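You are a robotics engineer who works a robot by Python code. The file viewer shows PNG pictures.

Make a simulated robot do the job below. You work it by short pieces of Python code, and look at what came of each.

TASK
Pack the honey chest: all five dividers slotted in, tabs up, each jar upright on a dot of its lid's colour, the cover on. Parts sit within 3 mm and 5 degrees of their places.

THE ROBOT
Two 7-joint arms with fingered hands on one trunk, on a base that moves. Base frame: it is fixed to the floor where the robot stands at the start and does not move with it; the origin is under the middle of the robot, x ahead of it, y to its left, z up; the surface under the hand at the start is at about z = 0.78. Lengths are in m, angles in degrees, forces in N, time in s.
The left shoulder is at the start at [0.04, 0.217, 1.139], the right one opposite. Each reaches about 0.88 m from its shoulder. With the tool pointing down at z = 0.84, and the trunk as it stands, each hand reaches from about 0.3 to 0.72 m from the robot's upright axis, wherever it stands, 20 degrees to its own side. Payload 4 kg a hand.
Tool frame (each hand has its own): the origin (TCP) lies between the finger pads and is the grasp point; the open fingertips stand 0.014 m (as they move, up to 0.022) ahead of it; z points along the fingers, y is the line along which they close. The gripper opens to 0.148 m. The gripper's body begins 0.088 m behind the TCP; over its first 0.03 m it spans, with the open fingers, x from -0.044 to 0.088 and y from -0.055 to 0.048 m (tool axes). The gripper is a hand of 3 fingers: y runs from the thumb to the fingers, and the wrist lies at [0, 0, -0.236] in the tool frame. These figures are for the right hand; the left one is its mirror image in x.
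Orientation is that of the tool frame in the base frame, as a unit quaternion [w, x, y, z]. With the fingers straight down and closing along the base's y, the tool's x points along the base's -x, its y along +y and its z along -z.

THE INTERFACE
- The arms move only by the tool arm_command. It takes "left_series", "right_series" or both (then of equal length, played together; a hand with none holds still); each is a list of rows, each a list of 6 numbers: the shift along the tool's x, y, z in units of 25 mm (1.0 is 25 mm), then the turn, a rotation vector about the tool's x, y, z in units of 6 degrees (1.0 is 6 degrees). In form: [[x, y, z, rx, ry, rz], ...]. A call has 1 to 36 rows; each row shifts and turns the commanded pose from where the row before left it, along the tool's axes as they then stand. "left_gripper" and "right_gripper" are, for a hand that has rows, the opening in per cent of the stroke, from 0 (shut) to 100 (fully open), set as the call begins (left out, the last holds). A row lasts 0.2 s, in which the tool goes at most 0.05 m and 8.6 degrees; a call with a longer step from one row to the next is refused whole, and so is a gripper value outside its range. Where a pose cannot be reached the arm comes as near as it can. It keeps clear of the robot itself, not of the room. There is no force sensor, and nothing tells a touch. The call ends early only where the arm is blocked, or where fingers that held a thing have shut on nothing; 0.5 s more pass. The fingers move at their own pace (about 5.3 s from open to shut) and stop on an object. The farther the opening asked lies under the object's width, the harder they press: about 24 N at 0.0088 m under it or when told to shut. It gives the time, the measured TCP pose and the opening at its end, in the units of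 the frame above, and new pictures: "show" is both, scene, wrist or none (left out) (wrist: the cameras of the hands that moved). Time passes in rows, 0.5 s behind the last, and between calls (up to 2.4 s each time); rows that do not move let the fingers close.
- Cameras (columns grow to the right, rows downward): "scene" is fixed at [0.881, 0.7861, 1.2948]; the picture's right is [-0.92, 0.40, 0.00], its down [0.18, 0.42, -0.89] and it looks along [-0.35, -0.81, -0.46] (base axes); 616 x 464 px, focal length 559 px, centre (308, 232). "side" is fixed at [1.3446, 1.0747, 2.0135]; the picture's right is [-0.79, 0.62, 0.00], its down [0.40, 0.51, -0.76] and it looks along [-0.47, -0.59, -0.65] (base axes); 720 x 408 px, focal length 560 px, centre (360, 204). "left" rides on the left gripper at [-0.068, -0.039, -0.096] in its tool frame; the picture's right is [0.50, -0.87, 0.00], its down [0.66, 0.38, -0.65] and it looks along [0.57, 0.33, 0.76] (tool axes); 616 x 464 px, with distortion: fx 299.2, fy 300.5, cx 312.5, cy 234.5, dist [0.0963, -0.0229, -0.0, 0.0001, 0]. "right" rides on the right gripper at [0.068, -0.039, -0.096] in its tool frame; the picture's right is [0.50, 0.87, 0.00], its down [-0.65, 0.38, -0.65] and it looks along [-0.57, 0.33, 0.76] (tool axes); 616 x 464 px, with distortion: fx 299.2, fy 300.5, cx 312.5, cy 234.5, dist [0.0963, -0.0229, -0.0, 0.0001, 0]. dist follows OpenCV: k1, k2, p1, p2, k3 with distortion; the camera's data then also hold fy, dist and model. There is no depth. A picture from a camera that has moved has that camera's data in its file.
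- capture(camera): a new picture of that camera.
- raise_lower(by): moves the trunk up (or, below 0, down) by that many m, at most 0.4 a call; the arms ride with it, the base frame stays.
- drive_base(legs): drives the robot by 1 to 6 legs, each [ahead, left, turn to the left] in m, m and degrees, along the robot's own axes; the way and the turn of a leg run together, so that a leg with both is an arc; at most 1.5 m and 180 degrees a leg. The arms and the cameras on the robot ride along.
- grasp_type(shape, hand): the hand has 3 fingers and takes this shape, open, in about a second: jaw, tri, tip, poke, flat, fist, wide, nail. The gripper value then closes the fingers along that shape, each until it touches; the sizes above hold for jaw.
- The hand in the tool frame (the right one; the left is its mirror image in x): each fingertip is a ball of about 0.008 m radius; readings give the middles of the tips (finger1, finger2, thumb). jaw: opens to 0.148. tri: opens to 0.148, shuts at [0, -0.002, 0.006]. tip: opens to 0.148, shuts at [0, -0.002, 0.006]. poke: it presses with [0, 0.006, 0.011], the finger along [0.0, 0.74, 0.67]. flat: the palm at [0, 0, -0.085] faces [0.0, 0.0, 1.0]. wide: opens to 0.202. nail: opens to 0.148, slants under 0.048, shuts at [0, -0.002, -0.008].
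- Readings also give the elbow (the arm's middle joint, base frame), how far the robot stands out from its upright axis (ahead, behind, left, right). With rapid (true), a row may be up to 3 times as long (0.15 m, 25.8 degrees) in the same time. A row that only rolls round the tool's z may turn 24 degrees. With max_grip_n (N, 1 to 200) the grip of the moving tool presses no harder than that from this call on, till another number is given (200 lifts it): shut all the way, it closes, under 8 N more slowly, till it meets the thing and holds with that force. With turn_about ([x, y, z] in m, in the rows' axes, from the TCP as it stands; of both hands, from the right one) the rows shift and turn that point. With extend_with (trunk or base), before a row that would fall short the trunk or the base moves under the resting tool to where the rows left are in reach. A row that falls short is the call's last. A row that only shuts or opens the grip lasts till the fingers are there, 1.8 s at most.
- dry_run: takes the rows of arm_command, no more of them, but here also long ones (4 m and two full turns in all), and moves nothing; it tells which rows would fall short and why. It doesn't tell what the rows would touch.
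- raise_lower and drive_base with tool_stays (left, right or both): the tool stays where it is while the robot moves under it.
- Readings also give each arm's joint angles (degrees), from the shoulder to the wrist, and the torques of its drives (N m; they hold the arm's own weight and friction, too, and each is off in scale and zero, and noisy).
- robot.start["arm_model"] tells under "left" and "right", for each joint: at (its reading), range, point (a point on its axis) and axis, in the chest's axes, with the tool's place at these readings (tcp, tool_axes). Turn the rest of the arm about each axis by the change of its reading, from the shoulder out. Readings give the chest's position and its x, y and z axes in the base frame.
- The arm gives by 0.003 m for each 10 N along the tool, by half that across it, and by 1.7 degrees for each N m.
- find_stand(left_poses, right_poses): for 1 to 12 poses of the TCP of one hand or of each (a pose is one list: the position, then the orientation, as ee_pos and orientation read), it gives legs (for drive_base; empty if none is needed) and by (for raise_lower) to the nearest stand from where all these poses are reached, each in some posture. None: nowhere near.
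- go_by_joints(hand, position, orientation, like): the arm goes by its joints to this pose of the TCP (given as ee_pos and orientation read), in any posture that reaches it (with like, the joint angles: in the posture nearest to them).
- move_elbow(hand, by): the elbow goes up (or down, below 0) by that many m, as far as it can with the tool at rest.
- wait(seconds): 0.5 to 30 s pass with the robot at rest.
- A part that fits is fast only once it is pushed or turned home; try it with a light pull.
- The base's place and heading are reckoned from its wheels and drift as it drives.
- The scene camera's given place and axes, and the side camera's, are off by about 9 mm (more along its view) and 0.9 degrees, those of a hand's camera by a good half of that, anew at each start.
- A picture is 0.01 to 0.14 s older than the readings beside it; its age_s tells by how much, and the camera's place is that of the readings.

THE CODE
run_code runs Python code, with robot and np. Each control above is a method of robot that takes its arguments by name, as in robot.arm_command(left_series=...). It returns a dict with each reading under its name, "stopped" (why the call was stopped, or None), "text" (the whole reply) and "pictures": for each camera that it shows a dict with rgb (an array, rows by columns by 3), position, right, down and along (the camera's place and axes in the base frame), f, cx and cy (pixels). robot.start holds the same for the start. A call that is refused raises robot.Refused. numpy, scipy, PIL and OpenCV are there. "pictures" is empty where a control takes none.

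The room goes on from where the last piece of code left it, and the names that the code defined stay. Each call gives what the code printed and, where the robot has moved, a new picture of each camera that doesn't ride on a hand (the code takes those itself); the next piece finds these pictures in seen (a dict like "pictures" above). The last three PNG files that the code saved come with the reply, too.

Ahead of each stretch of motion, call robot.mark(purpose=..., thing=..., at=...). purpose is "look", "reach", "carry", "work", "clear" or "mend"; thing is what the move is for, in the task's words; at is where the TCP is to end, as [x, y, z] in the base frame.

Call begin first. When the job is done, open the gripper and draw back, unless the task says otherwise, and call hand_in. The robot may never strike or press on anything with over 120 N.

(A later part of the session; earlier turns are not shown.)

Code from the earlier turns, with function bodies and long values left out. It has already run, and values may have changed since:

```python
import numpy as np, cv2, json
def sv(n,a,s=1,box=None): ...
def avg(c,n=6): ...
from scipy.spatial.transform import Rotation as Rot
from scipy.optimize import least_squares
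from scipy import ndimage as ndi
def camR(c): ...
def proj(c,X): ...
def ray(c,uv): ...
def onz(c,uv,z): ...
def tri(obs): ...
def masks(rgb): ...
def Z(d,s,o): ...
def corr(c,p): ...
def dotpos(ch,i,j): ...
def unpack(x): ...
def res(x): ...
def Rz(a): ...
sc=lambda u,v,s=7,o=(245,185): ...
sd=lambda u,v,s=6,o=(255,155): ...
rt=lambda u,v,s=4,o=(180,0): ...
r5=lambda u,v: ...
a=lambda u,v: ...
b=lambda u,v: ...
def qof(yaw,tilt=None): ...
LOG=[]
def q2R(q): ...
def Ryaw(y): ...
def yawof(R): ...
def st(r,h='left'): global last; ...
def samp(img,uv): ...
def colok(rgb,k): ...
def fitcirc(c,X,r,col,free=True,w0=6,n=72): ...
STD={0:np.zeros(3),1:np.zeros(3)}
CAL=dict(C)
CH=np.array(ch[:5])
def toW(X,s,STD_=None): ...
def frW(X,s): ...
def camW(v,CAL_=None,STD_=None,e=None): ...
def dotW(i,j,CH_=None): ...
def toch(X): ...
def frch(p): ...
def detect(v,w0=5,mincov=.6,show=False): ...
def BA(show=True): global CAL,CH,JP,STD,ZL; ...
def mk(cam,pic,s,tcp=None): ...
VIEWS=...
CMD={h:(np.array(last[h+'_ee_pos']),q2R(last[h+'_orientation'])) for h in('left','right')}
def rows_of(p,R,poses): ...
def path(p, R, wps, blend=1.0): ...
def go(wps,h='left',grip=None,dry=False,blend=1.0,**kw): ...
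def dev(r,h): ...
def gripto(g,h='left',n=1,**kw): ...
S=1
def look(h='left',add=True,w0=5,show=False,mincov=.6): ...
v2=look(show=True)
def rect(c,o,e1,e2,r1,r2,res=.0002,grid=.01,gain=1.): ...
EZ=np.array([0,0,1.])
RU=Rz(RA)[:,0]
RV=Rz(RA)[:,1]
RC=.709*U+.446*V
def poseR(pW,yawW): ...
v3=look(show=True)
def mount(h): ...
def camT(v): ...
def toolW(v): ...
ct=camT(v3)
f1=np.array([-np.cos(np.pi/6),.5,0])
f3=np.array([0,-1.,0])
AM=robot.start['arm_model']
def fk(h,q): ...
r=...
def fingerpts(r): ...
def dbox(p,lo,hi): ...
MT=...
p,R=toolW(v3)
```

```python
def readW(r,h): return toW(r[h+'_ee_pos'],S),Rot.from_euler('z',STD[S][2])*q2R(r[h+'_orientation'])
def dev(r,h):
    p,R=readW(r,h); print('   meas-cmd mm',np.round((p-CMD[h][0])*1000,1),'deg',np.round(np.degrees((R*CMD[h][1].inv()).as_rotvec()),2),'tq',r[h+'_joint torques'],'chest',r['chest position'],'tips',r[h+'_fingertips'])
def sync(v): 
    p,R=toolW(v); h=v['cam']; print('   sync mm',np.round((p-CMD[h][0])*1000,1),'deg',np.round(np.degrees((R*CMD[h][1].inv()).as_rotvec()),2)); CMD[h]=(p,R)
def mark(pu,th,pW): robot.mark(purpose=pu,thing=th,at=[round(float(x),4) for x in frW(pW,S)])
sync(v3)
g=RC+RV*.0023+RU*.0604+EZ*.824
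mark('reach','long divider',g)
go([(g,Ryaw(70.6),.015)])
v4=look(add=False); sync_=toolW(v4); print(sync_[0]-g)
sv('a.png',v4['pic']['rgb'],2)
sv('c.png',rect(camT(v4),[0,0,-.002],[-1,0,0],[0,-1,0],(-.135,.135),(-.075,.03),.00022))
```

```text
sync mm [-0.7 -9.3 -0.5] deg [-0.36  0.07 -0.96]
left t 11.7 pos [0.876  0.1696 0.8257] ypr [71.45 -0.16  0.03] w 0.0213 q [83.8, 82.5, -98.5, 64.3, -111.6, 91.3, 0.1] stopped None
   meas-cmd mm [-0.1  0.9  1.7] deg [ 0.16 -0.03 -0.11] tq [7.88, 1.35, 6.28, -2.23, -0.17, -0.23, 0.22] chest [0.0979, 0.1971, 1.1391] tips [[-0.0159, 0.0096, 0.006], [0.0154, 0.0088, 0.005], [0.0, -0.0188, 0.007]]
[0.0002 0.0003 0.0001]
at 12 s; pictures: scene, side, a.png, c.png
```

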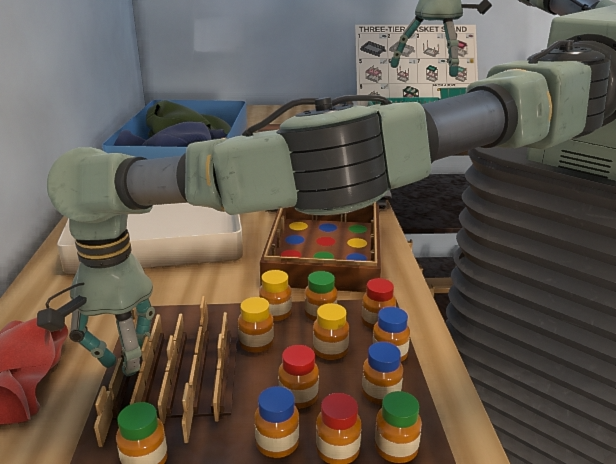

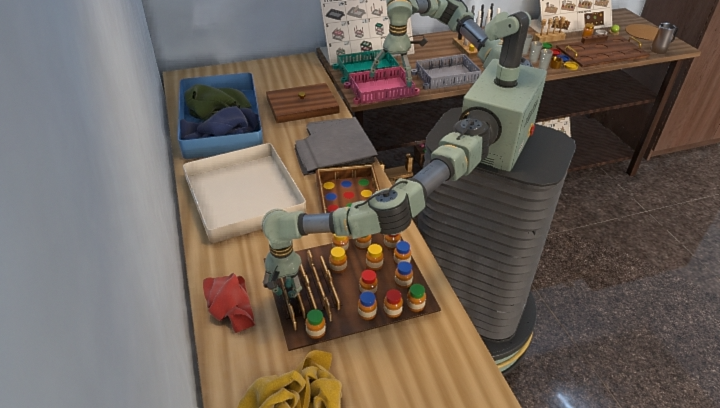

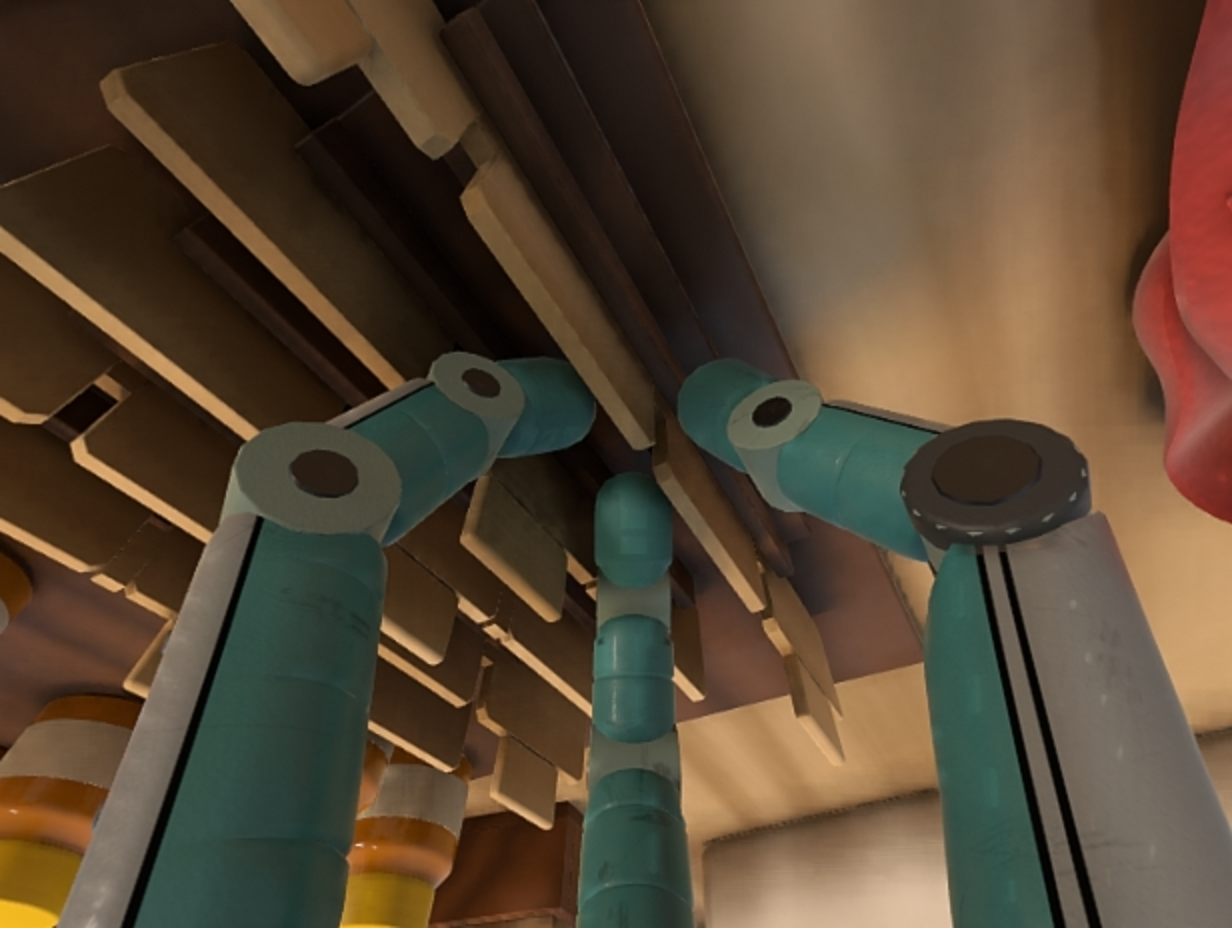

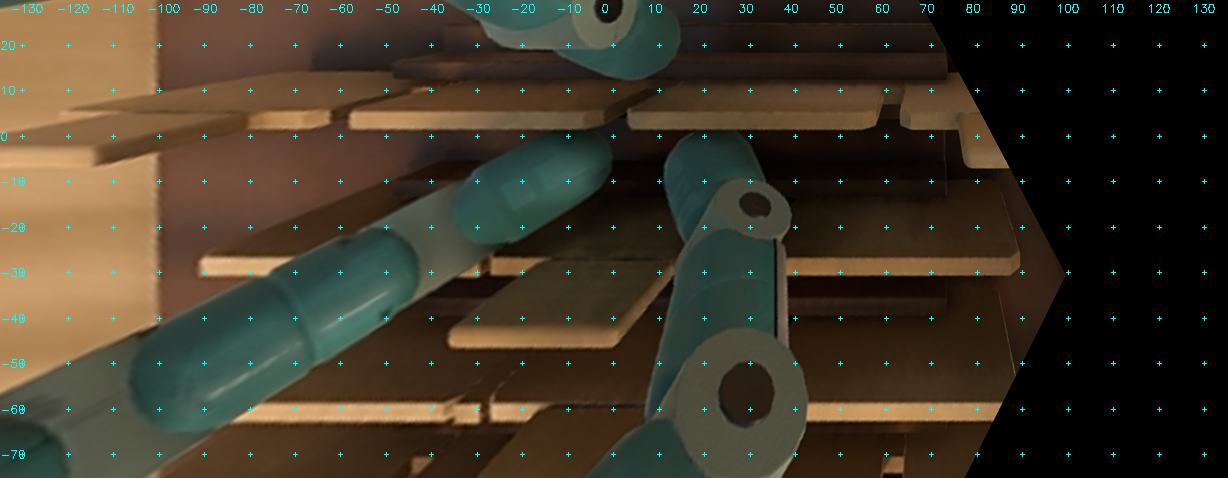

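```python
gripto(0)
v5=look(add=False)
sv('a.png',v5['pic']['rgb'],2)
sv('c.png',rect(camT(v5),[0,0,-.002],[-1,0,0],[0,-1,0],(-.135,.135),(-.075,.03),.00022))
```

```text
left t 13.3 pos [0.876  0.1697 0.8257] ypr [71.45 -0.16  0.03] w 0.0044 q [83.8, 82.5, -98.4, 64.3, -111.6, 91.3, 0.1] stopped None
   meas-cmd mm [-0.1  1.   1.7] deg [ 0.16 -0.03 -0.11] tq [8.38, 1.92, 6.33, -1.82, -0.2, -0.06, 0.19] chest [0.0979, 0.1972, 1.1391] tips [[-0.0063, 0.0036, 0.0034], [0.0044, 0.0037, 0.0038], [-0.0001, -0.0105, 0.005]]
at 13 s; pictures: scene, side, a.png, c.png
```

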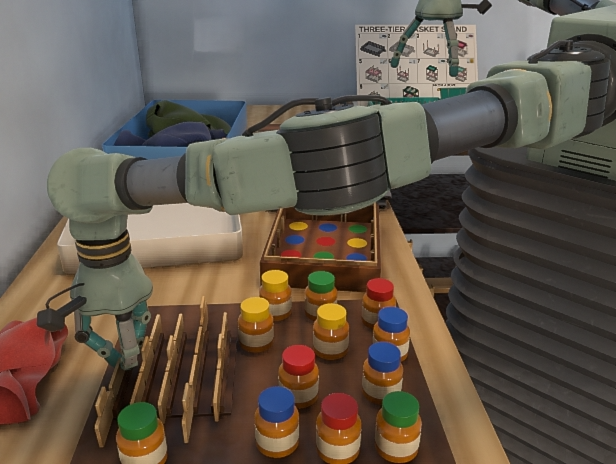

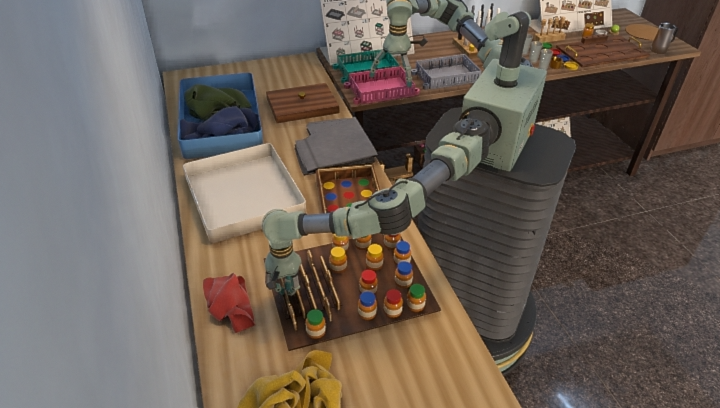

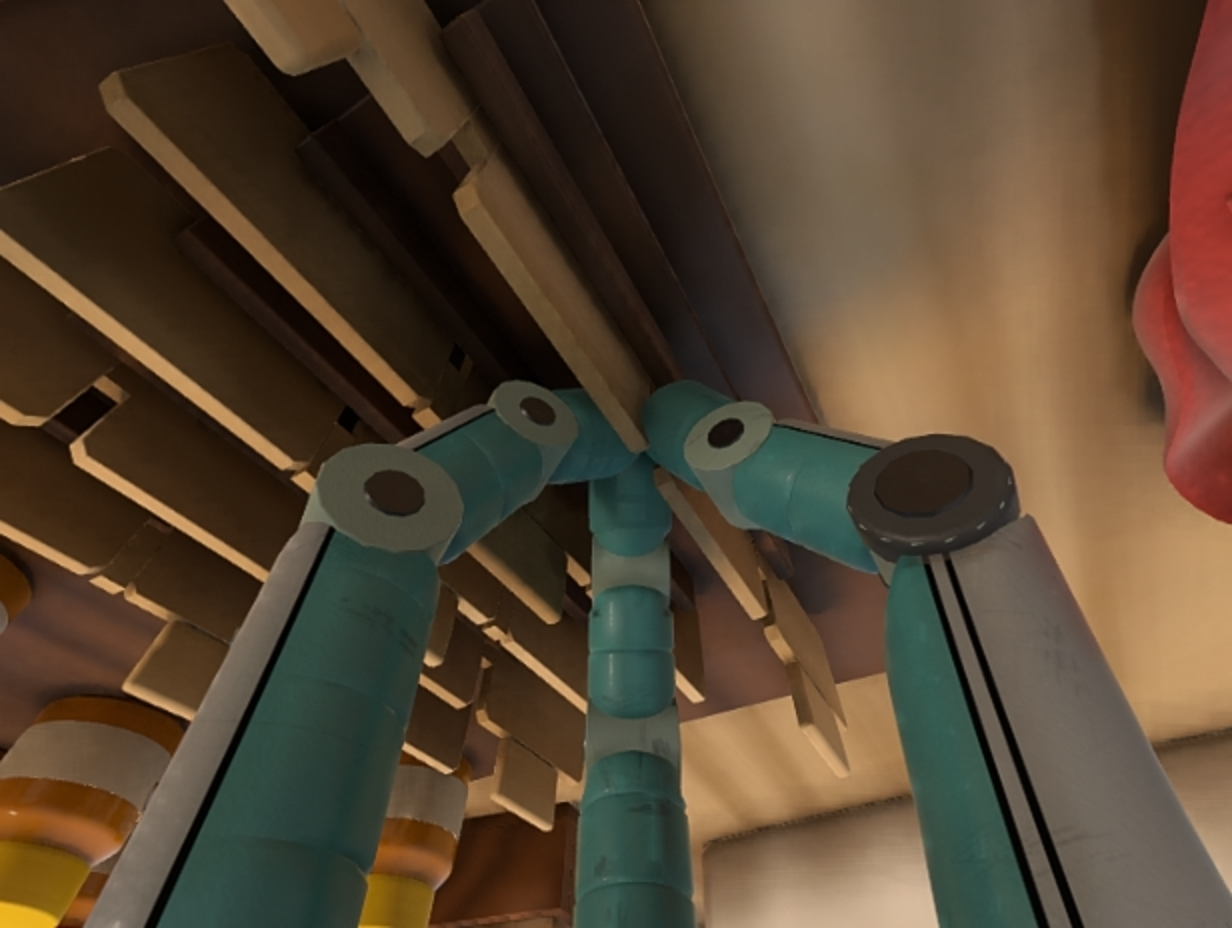

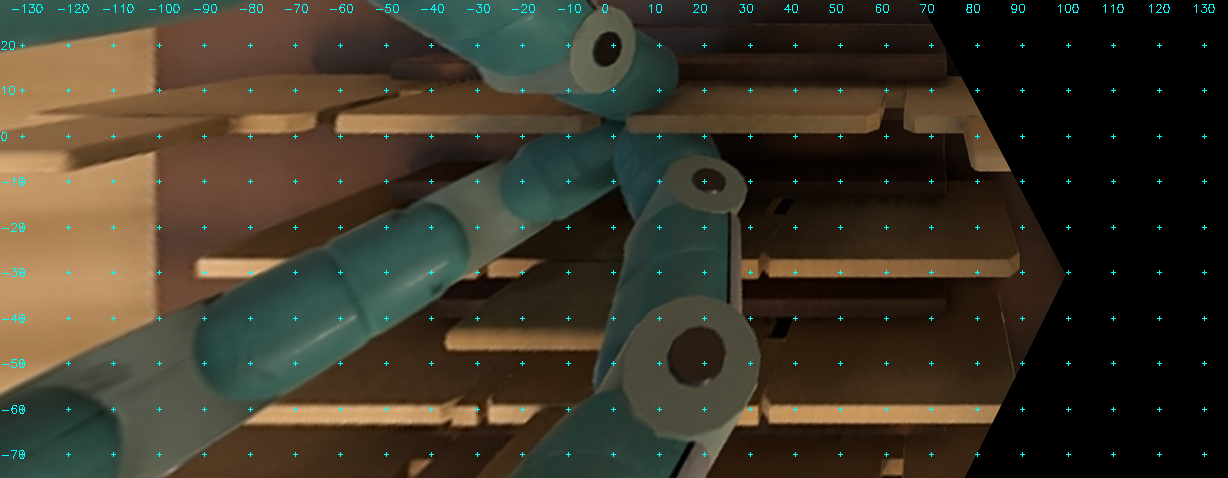

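```python
mark('carry','long divider',frch([.0275,0,.818]))
go([(g+EZ*.025,Ryaw(70.6),.01),(g+EZ*.095,Ryaw(70.6),.025)])
v6=look()
def divsegs(kind):
    sg=[]  # (a,b,n1,n2): edge with the normals of its two faces
    X,Y,Zz=np.eye(3)
    def top(x0,x1,z):
        for s in(-1,1): sg.append(([x0,s*.002,z],[x1,s*.002,z],Zz,s*Y))
    def bot(x0,x1):
        for s in(-1,1): sg.append(([x0,s*.002,-.032],[x1,s*.002,-.032],-Zz,s*Y))
    def ver(x,z0,z1,sx,free=True):
        for s in(-1,1): sg.append(([x,s*.002,z0],[x,s*.002,z1],sx*X if free else s*Y,s*Y))
    if kind=='L':
        for a,b in[(-.118,-.108),(-.075,-.067),(-.055,-.006),(.006,.055),(.067,.075),(.108,.118)]: top(a,b,0)
        bot(-.118,.118)
        for c in(-.061,0,.061): ver(c-.003,-.016,-.003,1,False); ver(c+.003,-.016,-.003,-1,False)
        tabs=(-.0915,.0915); hl=HL['L']
    else:
        for a,b in[(-.087,-.037),(.037,.087),(-.024,-.016),(.016,.024)]: top(a,b,0)
        for a,b in[(-.087,-.037),(.037,.087),(-.024,.024)]: bot(a,b)
        for c in(-.0305,.0305): ver(c-.003,-.029,-.016,1,False); ver(c+.003,-.029,-.016,-1,False)
        tabs=(0,); hl=HL['S']
    for c in tabs: top(c-.012,c+.012,TABH); ver(c-.015,.002,TABH-.003,-1); ver(c+.015,.002,TABH-.003,1)
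    ver(-hl,-.029,-.003,-1); ver(hl,-.029,-.003,1)
    return sg
HL={'L':.121,'S':.0905}; TABH=.019
def edgepts(c,sg,p,R,step=.002):
    Xs=[];Ts=[]; cl=R.inv().apply(c['position']-p)
    for a,b,n1,n2 in sg:
        a,b=np.array(a),np.array(b)
        if (cl-a)@n1<=0 and (cl-a)@n2<=0: continue
        L=np.linalg.norm(b-a); n=max(int(L/(step if L>.03 else step/2)),2); Xs.append(np.linspace(a,b,n)); Ts.append(np.tile((b-a)/L,(n,1)))
    Xs,Ts=np.vstack(Xs),np.vstack(Ts); d=p+R.apply(Xs)-c['position']; k=d@c['along']/np.linalg.norm(d,axis=1)>.55
    return Xs[k],Ts[k]
def fingermask(rgb):
    a=cv2.GaussianBlur(rgb.astype(np.float32),(0,0),.8); return ndi.binary_dilation((a[...,1]>a[...,0]*.98)&(a[...,2]>a[...,1]*.72)&(a[...,2]<a[...,1]*1.3),iterations=2)
def edgefit(cs_,sg,p,R,ws=(5,3,2,1.5),prior=(.003,.05),gmin=.6):
    p0,R0=np.array(p,float),R; x=np.zeros(6); fm=[fingermask(c['rgb']) for c in cs_]
    pose=lambda x:(p0+R0.apply(x[:3]),R0*Rot.from_rotvec(x[3:]))
    for w in ws:
        p,R=pose(x); M=[]
        for c,m in zip(cs_,fm):
            X,T=edgepts(c,sg,p,R); a=proj(c,p+R.apply(X)); t=proj(c,p+R.apply(X+T*.001))-a; N=np.c_[t[:,1],-t[:,0]]; N/=np.linalg.norm(N,axis=1)[:,None]
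            s=np.arange(-w-1,w+1.01,.25); pr=np.sqrt(samp(c['rgb'],a[:,None]+s[None,:,None]*N[:,None])+30)*20
            g=np.linalg.norm(ndi.gaussian_filter1d(pr,2,axis=1,order=1),axis=2); ok=~np.isnan(g).any(1); g=np.nan_to_num(g)
            pk=(g>=np.roll(g,1,1))&(g>=np.roll(g,-1,1))&(g>gmin); sc_=pk*np.sqrt(g)*np.exp(-.5*(s/(.7*w))**2)
            k=np.argmax(sc_[:,3:-3],1)+3; I=np.arange(len(a)); g0,g1,g2=g[I,k-1],g[I,k],g[I,k+1]; ok&=pk[I,k]
            q=a+(s[k]+.125*(g0-g2)/(g0-2*g1+g2-1e-9))[:,None]*N; q[~ok]=1
            ok&=~m[np.clip(q[:,1].astype(int),0,m.shape[0]-1),np.clip(q[:,0].astype(int),0,m.shape[1]-1)]
            M.append((c,X[ok],q[ok],N[ok]))
        def f(x):
            p,R=pose(x); d=np.concatenate([((proj(c,p+R.apply(X))-q)*N).sum(1) for c,X,q,N in M if len(X)]); k=w/5
            return np.r_[np.sign(d)*k*np.sqrt(np.log1p((d/k)**2))/.5,x[:3]/prior[0],x[3:]/prior[1]]
        o=least_squares(f,x,x_scale=.001); x=o.x
    print('   edgefit n',len(o.fun)-6,'med',round(np.median(np.abs(o.fun[:-6]))*.5,2),'sig',np.round(np.sqrt(np.diag(np.linalg.inv(o.jac.T@o.jac)))*1000,2))
    return pose(x)
def overlay(c,items,s=2,box=None,gain=1.3):
    H,W_=c['rgb'].shape[:2]; box=box or (0,0,W_,H)
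    im=cv2.resize(np.clip(c['rgb'][box[1]:box[3],box[0]:box[2]]*gain,0,255).astype(np.uint8),None,fx=s,fy=s,interpolation=cv2.INTER_CUBIC)
    for sg,p,R in items:
        X,_=edgepts(c,sg,p,R,.003)
        for u in (proj(c,p+R.apply(X))-box[:2])*s:
            if 0<=u[0]<im.shape[1]-1 and 0<=u[1]<im.shape[0]-1: a,b=int(u[0]-.5),int(u[1]-.5); im[b:b+2,a:a+2]=(0,255,255)
    return im
for v in(v4,v5,v6):
    hp,hR=edgefit([camT(v)],divsegs('L'),[0,-.0033,-.002 if v is v4 else -.0035],Rot.from_euler('x',180,degrees=True)); print(hp*1000,np.degrees((hR*Rot.from_euler('x',180,degrees=True)).as_rotvec()))
sv('a.png',overlay(camT(v6),[(divsegs('L'),hp,hR)],3,(90,0,470,420)))
sv('b.png',avg('scene',3)['rgb'],4,(0,180,250,464))
```

```text
left t 15.4 pos [0.8756 0.1685 0.9201] ypr [71.45 -0.16  0.03] w 0.0043 q [96.8, 83.9, -93.8, 66.2, -128.1, 113.6, -9.2] stopped None
   meas-cmd mm [-0.6 -0.2  1.1] deg [ 0.16 -0.03 -0.11] tq [8.8, -3.47, 6.61, -1.43, -0.34, -0.03, 0.16] chest [0.0977, 0.1985, 1.138] tips [[-0.0048, 0.0036, 0.0049], [0.0056, 0.0044, 0.0035], [-0.0001, -0.0105, 0.005]]
   edgefit n 437 med 0.23 sig [0.02 0.07 0.18 1.32 2.3  0.8 ]
[ 0.8074 -3.7276 -2.7861] [-1.7541  0.6995 -0.2512]
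   edgefit n 386 med 0.22 sig [0.03 0.08 0.22 1.43 2.37 0.85]
[ 0.1797 -3.2298 -3.3805] [-1.1139  1.5533 -0.6309]
   edgefit n 380 med 0.24 sig [0.03 0.08 0.21 1.21 2.38 0.78]
[-0.1684 -4.2116 -5.5605] [-0.3502  0.1781 -0.9051]
at 15 s; pictures: scene, side, a.png, b.png
```

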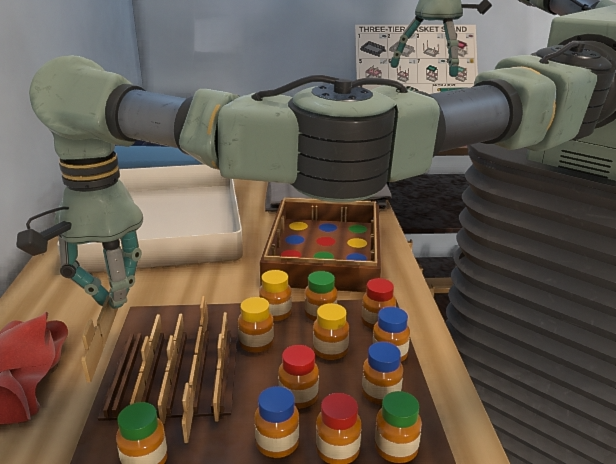

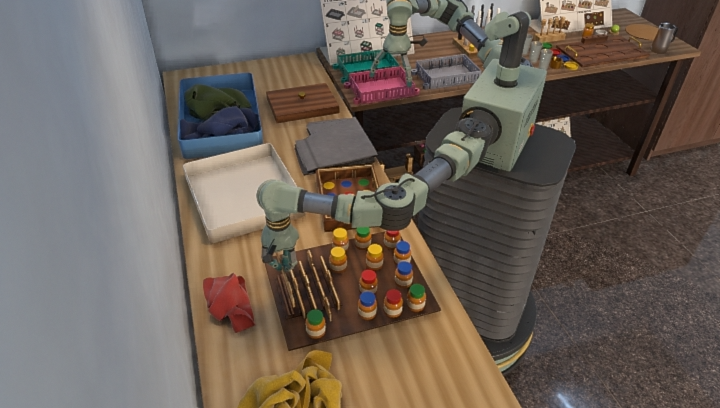

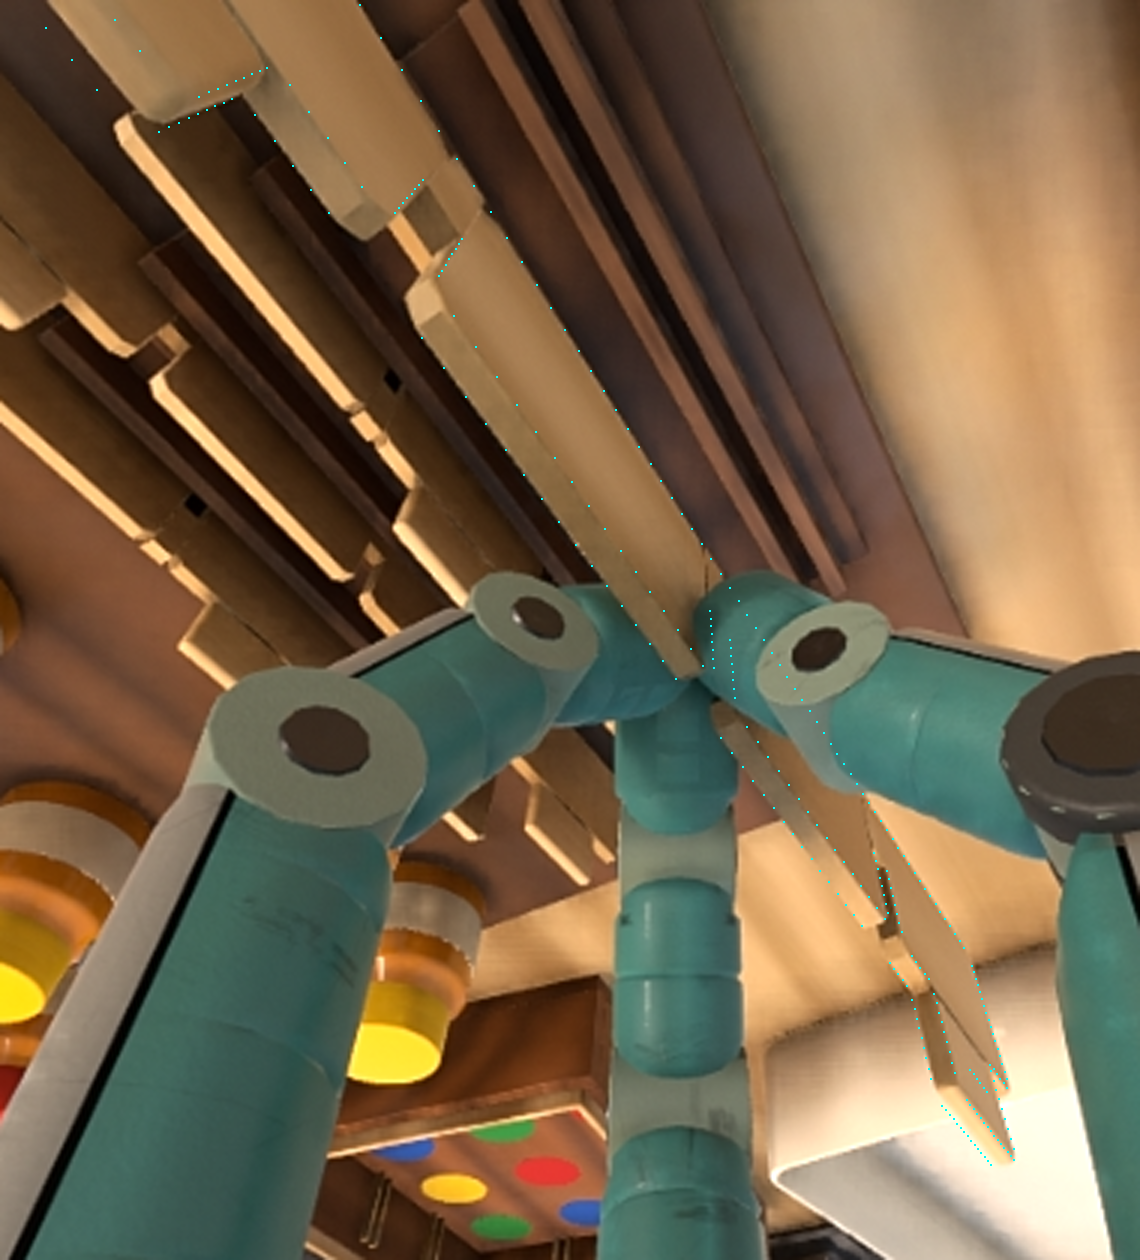

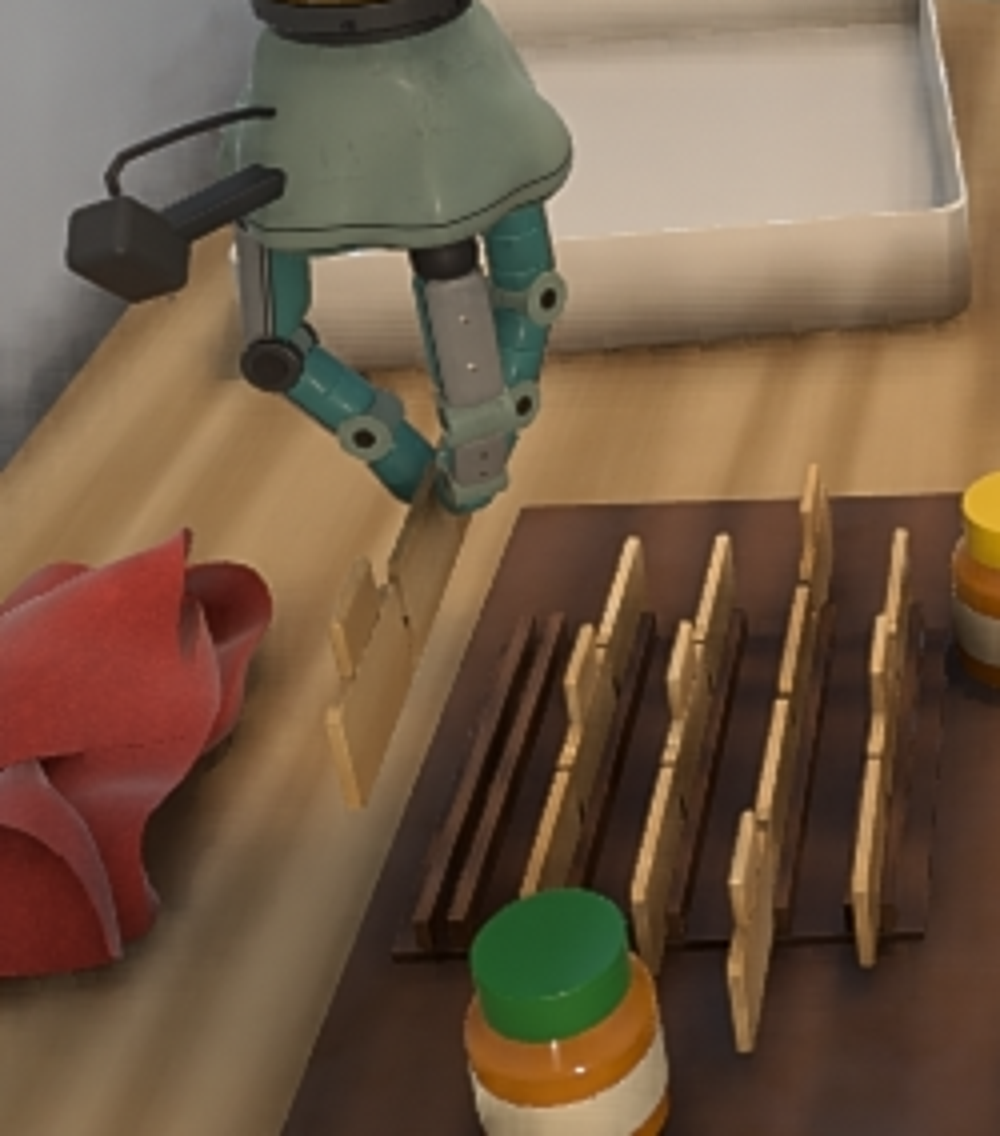

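```python
SH=dict(H=.032,TH=.0175,TW=.015,SW=.003,L=.121,S=.0905,T=.002)
def divsegs(kind,sh=None):
    sh=sh or SH; H,TH,TW,SW,T=[sh[k] for k in('H','TH','TW','SW','T')]; sg=[]; X,Y,Zz=np.eye(3)
    def top(x0,x1,z):
        for s in(-1,1): sg.append(([x0,s*T,z],[x1,s*T,z],Zz,s*Y,int((x1-x0)/.002)))
    def bot(x0,x1):
        for s in(-1,1): sg.append(([x0,s*T,-H],[x1,s*T,-H],-Zz,s*Y,int((x1-x0)/.002)))
    def ver(x,z0,z1,sx,free=True):
        for s in(-1,1): sg.append(([x,s*T,z0],[x,s*T,z1],sx*X if free else s*Y,s*Y,int((z1-z0)/.0012)))
    if kind=='L':
        for a,b in[(-.118,-.108),(-.075,-.067),(-.055,-.006),(.006,.055),(.067,.075),(.108,.118)]: top(a,b,0)
        bot(-.118,.118)
        for c in(-.061,0,.061): ver(c-SW,-.016,-.003,1,False); ver(c+SW,-.016,-.003,-1,False)
        tabs=(-.0915,.0915)
    else:
        for a,b in[(-.087,-.037),(.037,.087),(-.024,-.016),(.016,.024)]: top(a,b,0)
        for a,b in[(-.087,-.037),(.037,.087),(-.024,.024)]: bot(a,b)
        for c in(-.0305,.0305): ver(c-SW,-.028,-.016,1,False); ver(c+SW,-.028,-.016,-1,False)
        tabs=(0,)
    for c in tabs: top(c-.012,c+.012,TH); ver(c-TW,.002,.014,-1); ver(c+TW,.002,.014,1)
    ver(-sh[kind],-.028,-.003,-1); ver(sh[kind],-.028,-.003,1)
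    return sg
def allpts(sg): return np.vstack([np.linspace(a,b,n) for a,b,_,_,n in sg])
def edgepts(c,sg,p,R,step=None,idx=False):
    cl=R.inv().apply(c['position']-p); Xs=allpts(sg)
    Ts=np.vstack([np.tile((np.array(b)-a)/np.linalg.norm(np.array(b)-a),(n,1)) for a,b,_,_,n in sg])
    k=np.concatenate([np.full(n,(cl-a)@n1>0 or (cl-a)@n2>0) for a,b,n1,n2,n in sg])
    d=p+R.apply(Xs)-c['position']; k&=d@c['along']/np.linalg.norm(d,axis=1)>.55
    return (Xs[k],Ts[k],np.nonzero(k)[0]) if idx else (Xs[k],Ts[k])
def match(c,sg,p,R,w,gmin=.6):
    if 'fm' not in c: c['fm']=fingermask(c['rgb'])
    m=c['fm']; X,T,ix=edgepts(c,sg,p,R,idx=True); a=proj(c,p+R.apply(X)); t=proj(c,p+R.apply(X+T*.001))-a; N=np.c_[t[:,1],-t[:,0]]; N/=np.linalg.norm(N,axis=1)[:,None]
    s=np.arange(-w-1,w+1.01,.25); pr=np.sqrt(samp(c['rgb'],a[:,None]+s[None,:,None]*N[:,None])+30)*20
    g=np.linalg.norm(ndi.gaussian_filter1d(pr,2,axis=1,order=1),axis=2); ok=~np.isnan(g).any(1); g=np.nan_to_num(g)
    pk=(g>=np.roll(g,1,1))&(g>=np.roll(g,-1,1))&(g>gmin); sc_=pk*np.sqrt(g)*np.exp(-.5*(s/(.7*w))**2)
    k=np.argmax(sc_[:,3:-3],1)+3; I=np.arange(len(a)); g0,g1,g2=g[I,k-1],g[I,k],g[I,k+1]; ok&=pk[I,k]
    q=a+(s[k]+.125*(g0-g2)/(g0-2*g1+g2-1e-9))[:,None]*N; q[~ok]=1
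    ok&=~m[np.clip(q[:,1].astype(int),0,m.shape[0]-1),np.clip(q[:,0].astype(int),0,m.shape[1]-1)]
    return ix[ok],q[ok],N[ok]
RX=Rot.from_euler('x',180,degrees=True); RK=Rot.from_euler('z',70.6+180,degrees=True)
it=[[camW(v),k,RC+RU*u+RV*.0015+EZ*.8265,RK] for v,k,u in[(v4,'L',.0637),(v3,'L',.0637),(v3,'L',-.0325),(v2,'L',-.032),(v3,'S',.0315),(v6,'S',.0315),(v2,'S',0),(v3,'S',-.0005)]]+[[camT(v6),'L',hp,hR]]
ks=list(SH)
for w in(4,3,2,1.5,1.5):
    M=[match(c,divsegs(k),p,R,w) for c,k,p,R in it]
    def f(x):
        sh={k:SH[k]+x[i] for i,k in enumerate(ks)}; A={k:allpts(divsegs(k,sh)) for k in'LS'}; d=[]
        for n,((c,k,p,R),(ix,q,N)) in enumerate(zip(it,M)):
            y=x[7+6*n:13+6*n]; X=A[k][ix]; vis=(n==len(it)-1)|(np.abs(X[:,0])>.08)|(X[:,2]>-.02)
            d.append(((proj(c,p+y[:3]+(R*Rot.from_rotvec(y[3:])).apply(X))-q)*N).sum(1)*vis)
        d=np.concatenate(d); k=w/5; return np.r_[np.sign(d)*k*np.sqrt(np.log1p((d/k)**2))/.5,x[:7]/.002,x[7:]/np.tile([.002]*3+[.02]*3,len(it))]
    o=least_squares(f,np.zeros(7+6*len(it)),x_scale=.001)
    SH={k:SH[k]+o.x[i] for i,k in enumerate(ks)}
    for n,e in enumerate(it): y=o.x[7+6*n:13+6*n]; e[2]=e[2]+y[:3]; e[3]=e[3]*Rot.from_rotvec(y[3:])
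    print({k:round(SH[k]*1000,2) for k in SH})
for c,k,p,R in it[:-1]: print(k,np.round(np.array([(p-RC)@RU,(p-RC)@RV,p[2]])*1000,2),np.round(np.degrees((RK.inv()*R).as_rotvec()),2))
hp,hR=it[-1][2:]; print(hp*1000,np.degrees((hR*RX).as_rotvec()))
sv('a.png',overlay(camT(v6),[(divsegs('L'),hp,hR)],3,(90,0,470,420)))
sv('b.png',overlay(camW(v3),[(divsegs(it[i][1]),it[i][2],it[i][3]) for i in(1,2,4,7)],3,(0,0,420,360)))
```

```text
{'H': np.float64(34.0), 'TH': np.float64(17.61), 'TW': np.float64(14.72), 'SW': np.float64(2.85), 'L': np.float64(121.26), 'S': np.float64(90.7), 'T': np.float64(1.94)}
{'H': np.float64(33.99), 'TH': np.float64(17.6), 'TW': np.float64(14.67), 'SW': np.float64(2.86), 'L': np.float64(121.24), 'S': np.float64(90.55), 'T': np.float64(1.95)}
{'H': np.float64(33.89), 'TH': np.float64(17.6), 'TW': np.float64(14.61), 'SW': np.float64(2.89), 'L': np.float64(121.13), 'S': np.float64(90.4), 'T': np.float64(1.96)}
{'H': np.float64(33.8), 'TH': np.float64(17.59), 'TW': np.float64(14.59), 'SW': np.float64(2.9), 'L': np.float64(120.91), 'S': np.float64(90.15), 'T': np.float64(1.97)}
{'H': np.float64(33.81), 'TH': np.float64(17.59), 'TW': np.float64(14.59), 'SW': np.float64(2.9), 'L': np.float64(120.9), 'S': np.float64(90.06), 'T': np.float64(1.97)}
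L [ 63.95   1.63 826.23] [ 0.04 -0.01  0.1 ]
L [ 63.62   1.07 827.2 ] [ 0.07 -0.11  0.03]
L [-32.54   0.78 827.06] [-0.03  0.05 -0.04]
L [-31.47   0.88 828.44] [-0.13  0.31 -0.19]
S [ 31.91   1.8  827.84] [-0.09 -0.17  0.1 ]
S [ 31.99   2.   825.23] [ 2.56 -1.54  1.38]
S [  0.04   0.78 827.18] [ 0.34 -0.12 -0.03]
S [  0.71   2.25 828.83] [-0.31 -1.49  1.06]
[ 0.0918 -3.7403 -4.6113] [-0.7149  1.1029 -1.1761]
at 15 s; pictures: a.png, b.png
```

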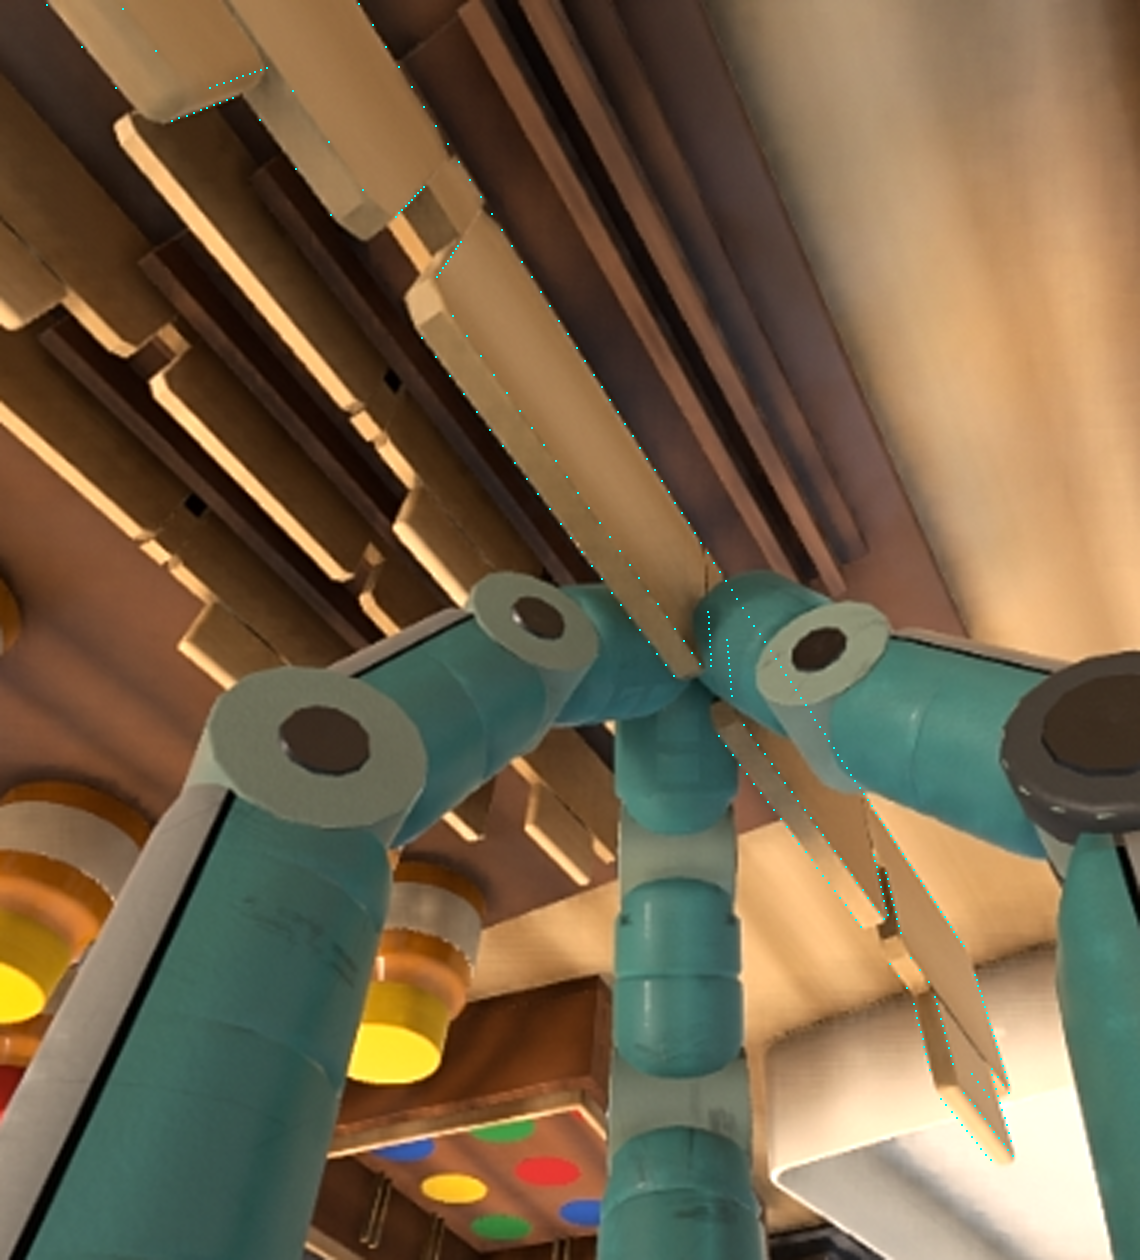

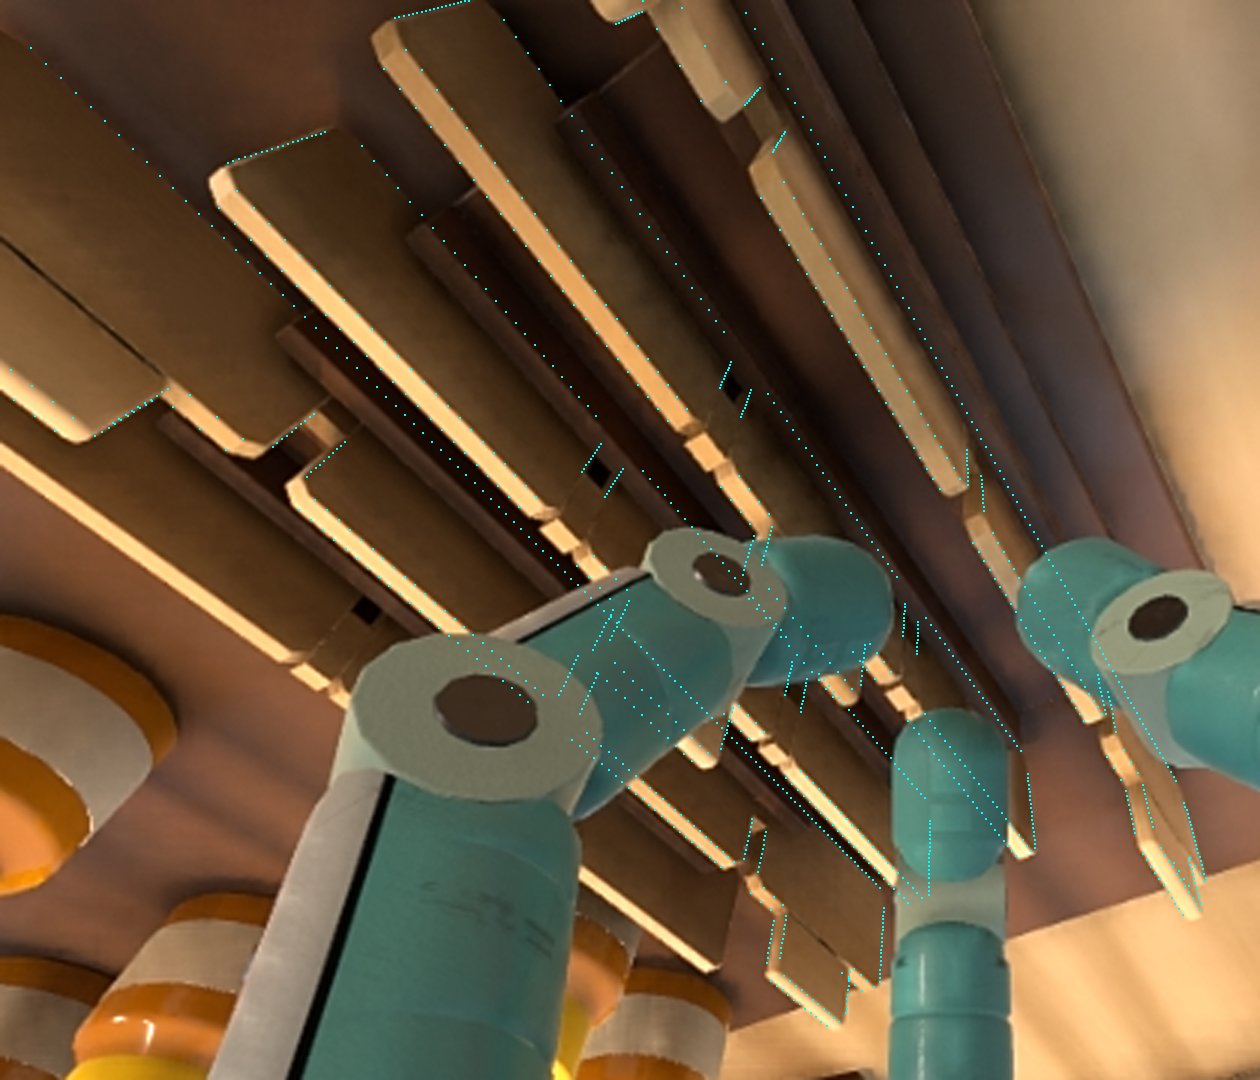

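```python
SH=dict(H=.034,TH=.0176,TW=.0147,SW=.0029,L=.121,S=.0905,T=.002)
def edgefit(cs_,sg,p,R,ws=(5,3,2,1.5),prior=(.003,.05),quiet=False,sel=None):
    p0,R0=np.array(p,float),R; x=np.zeros(6); A=allpts(sg)
    pose=lambda x:(p0+R0.apply(x[:3]),R0*Rot.from_rotvec(x[3:]))
    for w in ws:
        p,R=pose(x); M=[(c,)+match(c,sg,p,R,w if 'dist' in c else min(w,2)) for c in cs_]
        if sel is not None: M=[(c,ix[sel(A[ix])],q[sel(A[ix])],N[sel(A[ix])]) for c,ix,q,N in M]
        def f(x):
            p,R=pose(x); d=np.concatenate([((proj(c,p+R.apply(A[ix]))-q)*N).sum(1) for c,ix,q,N in M if len(ix)]); k=w/5
            return np.r_[np.sign(d)*k*np.sqrt(np.log1p((d/k)**2))/.5,x[:3]/prior[0],x[3:]/prior[1]]
        o=least_squares(f,x,x_scale=.001); x=o.x
    if not quiet: print('   edgefit n',len(o.fun)-6,'med',round(np.median(np.abs(o.fun[:-6]))*.5,2))
    return pose(x)
def toolfor(dp,dR,H): R=dR*H[1].inv(); return dp-R.apply(H[0]),R
def RCH(a): return Rot.from_euler('z',CH[3]+np.radians(a))
def inch(p,R,a): return 'chest mm %s  rot %s'%(np.round((toch(p)-EZ*CH[2])*1000,2),np.round(np.degrees((RCH(0).inv()*R*RCH(a).inv()*RCH(0)).as_rotvec()),2))
HELD=(hp,hR)
p,R=toolfor(frch([.0305,0,CH[2]+.034+.056]),RCH(-90),HELD); print(p,yawof(R))
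go([(np.r_[p[:2],.92],R,.035),(p,R,.015)])
v7=look(show=True); BA()
def measure(v,kind,a,H):
    H=edgefit([camT(v)],divsegs(kind),*H,ws=(6,4,3,2,1.5)); p,R=toolW(v); D=(p+R.apply(H[0]),R*H[1])
    print('   held',np.round(H[0]*1000,2),np.round(np.degrees((H[1]*RX).as_rotvec()),2),inch(*D,a)); return H,D
HELD,D=measure(v7,'L',-90,HELD)
def fixed(n='scene'): return camW(mk(n,avg(n,4),0))
cs=fixed()
sv('a.png',overlay(camT(v7),[(divsegs('L'),*HELD)],3,(90,0,470,420)))
sv('b.png',overlay(cs,[(divsegs('L'),*D)],7,(245,140,405,305)))
```

```text
[ 0.5093 -0.0813  0.8743] [60.1597 -1.1102 -0.7036]
left t 20.1 pos [ 0.515  -0.0788  0.8728] ypr [61.35 -1.5  -0.62] w 0.0043 q [87.6, 52.8, -92.1, 117.3, -127.9, 107.5, 66.1] stopped None
   meas-cmd mm [ 2.  -1.5 -1.5] deg [ 0.38 -0.12  0.23] tq [14.42, 0.23, 6.92, -1.1, -0.27, -0.18, 0.15] chest [0.0961, 0.197, 1.1383] tips [[-0.0048, 0.0036, 0.0049], [0.0056, 0.0044, 0.0035], [-0.0001, -0.0105, 0.005]]
0 0 [1.7958 1.0821] 18.81 0.75
0 2 [0.8626 1.4764] 19.02 0.32
1 2 [0.8287 1.141 ] 18.83 1.0
2 0 [1.1266 0.4598] 18.84 1.0
2 1 [0.9272 0.6731] 18.87 0.42
2 2 [0.6035 0.8879] 18.85 1.0
3 0 [0.8717 0.2801] 18.85 1.0
left cal [-2.0575 -0.8974 -0.4738 -1.1614 -1.7881 -6.0207] +- [0.4485 1.4181 1.6314 0.904  1.1576 1.2132]
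CH [ 0.4851 -0.0682  0.7892 -0.5014  0.0609] ZL 0.8547512992082514 sig z 2.180152946652678 {0: array([0., 0., 0.]), 1: array([-0.0031, -0.0036, -0.0169])}
scene 0 18 0.08 [0. 0. 0. 0. 0. 0.]
side 0 17 0.11 [0. 0. 0. 0. 0. 0.]
left 0 4 0.05 [-0.   0.1  0.   0.2 -0.   0.1]
right 0 22 0.09 [-0.  -0.  -0.   0.1 -0.6  0.1]
left 1 18 0.07 [-0.2  0.  -0.4 -0.3  0.3  1.3]
left 1 14 0.07 [ 0.3  0.2 -0.   0.8 -0.9  0.5]
left 1 6 0.14 [ 0.  -0.2  0.   0.3 -0.2  0.4]
left 1 6 0.13 [ 0.   0.2 -0.3 -1.1 -0.1 -1.8]
left 1 5 0.07 [-0.2 -0.2  0.6 -0.3  0.7 -0.4]
   edgefit n 297 med 0.18
   held [ 0.16 -3.43 -4.17] [-0.69  1.4  -1.49] chest mm [32.15 -2.11 87.66]  rot [0.14 0.15 0.5 ]
at 20 s; pictures: scene, side, a.png, b.png
```

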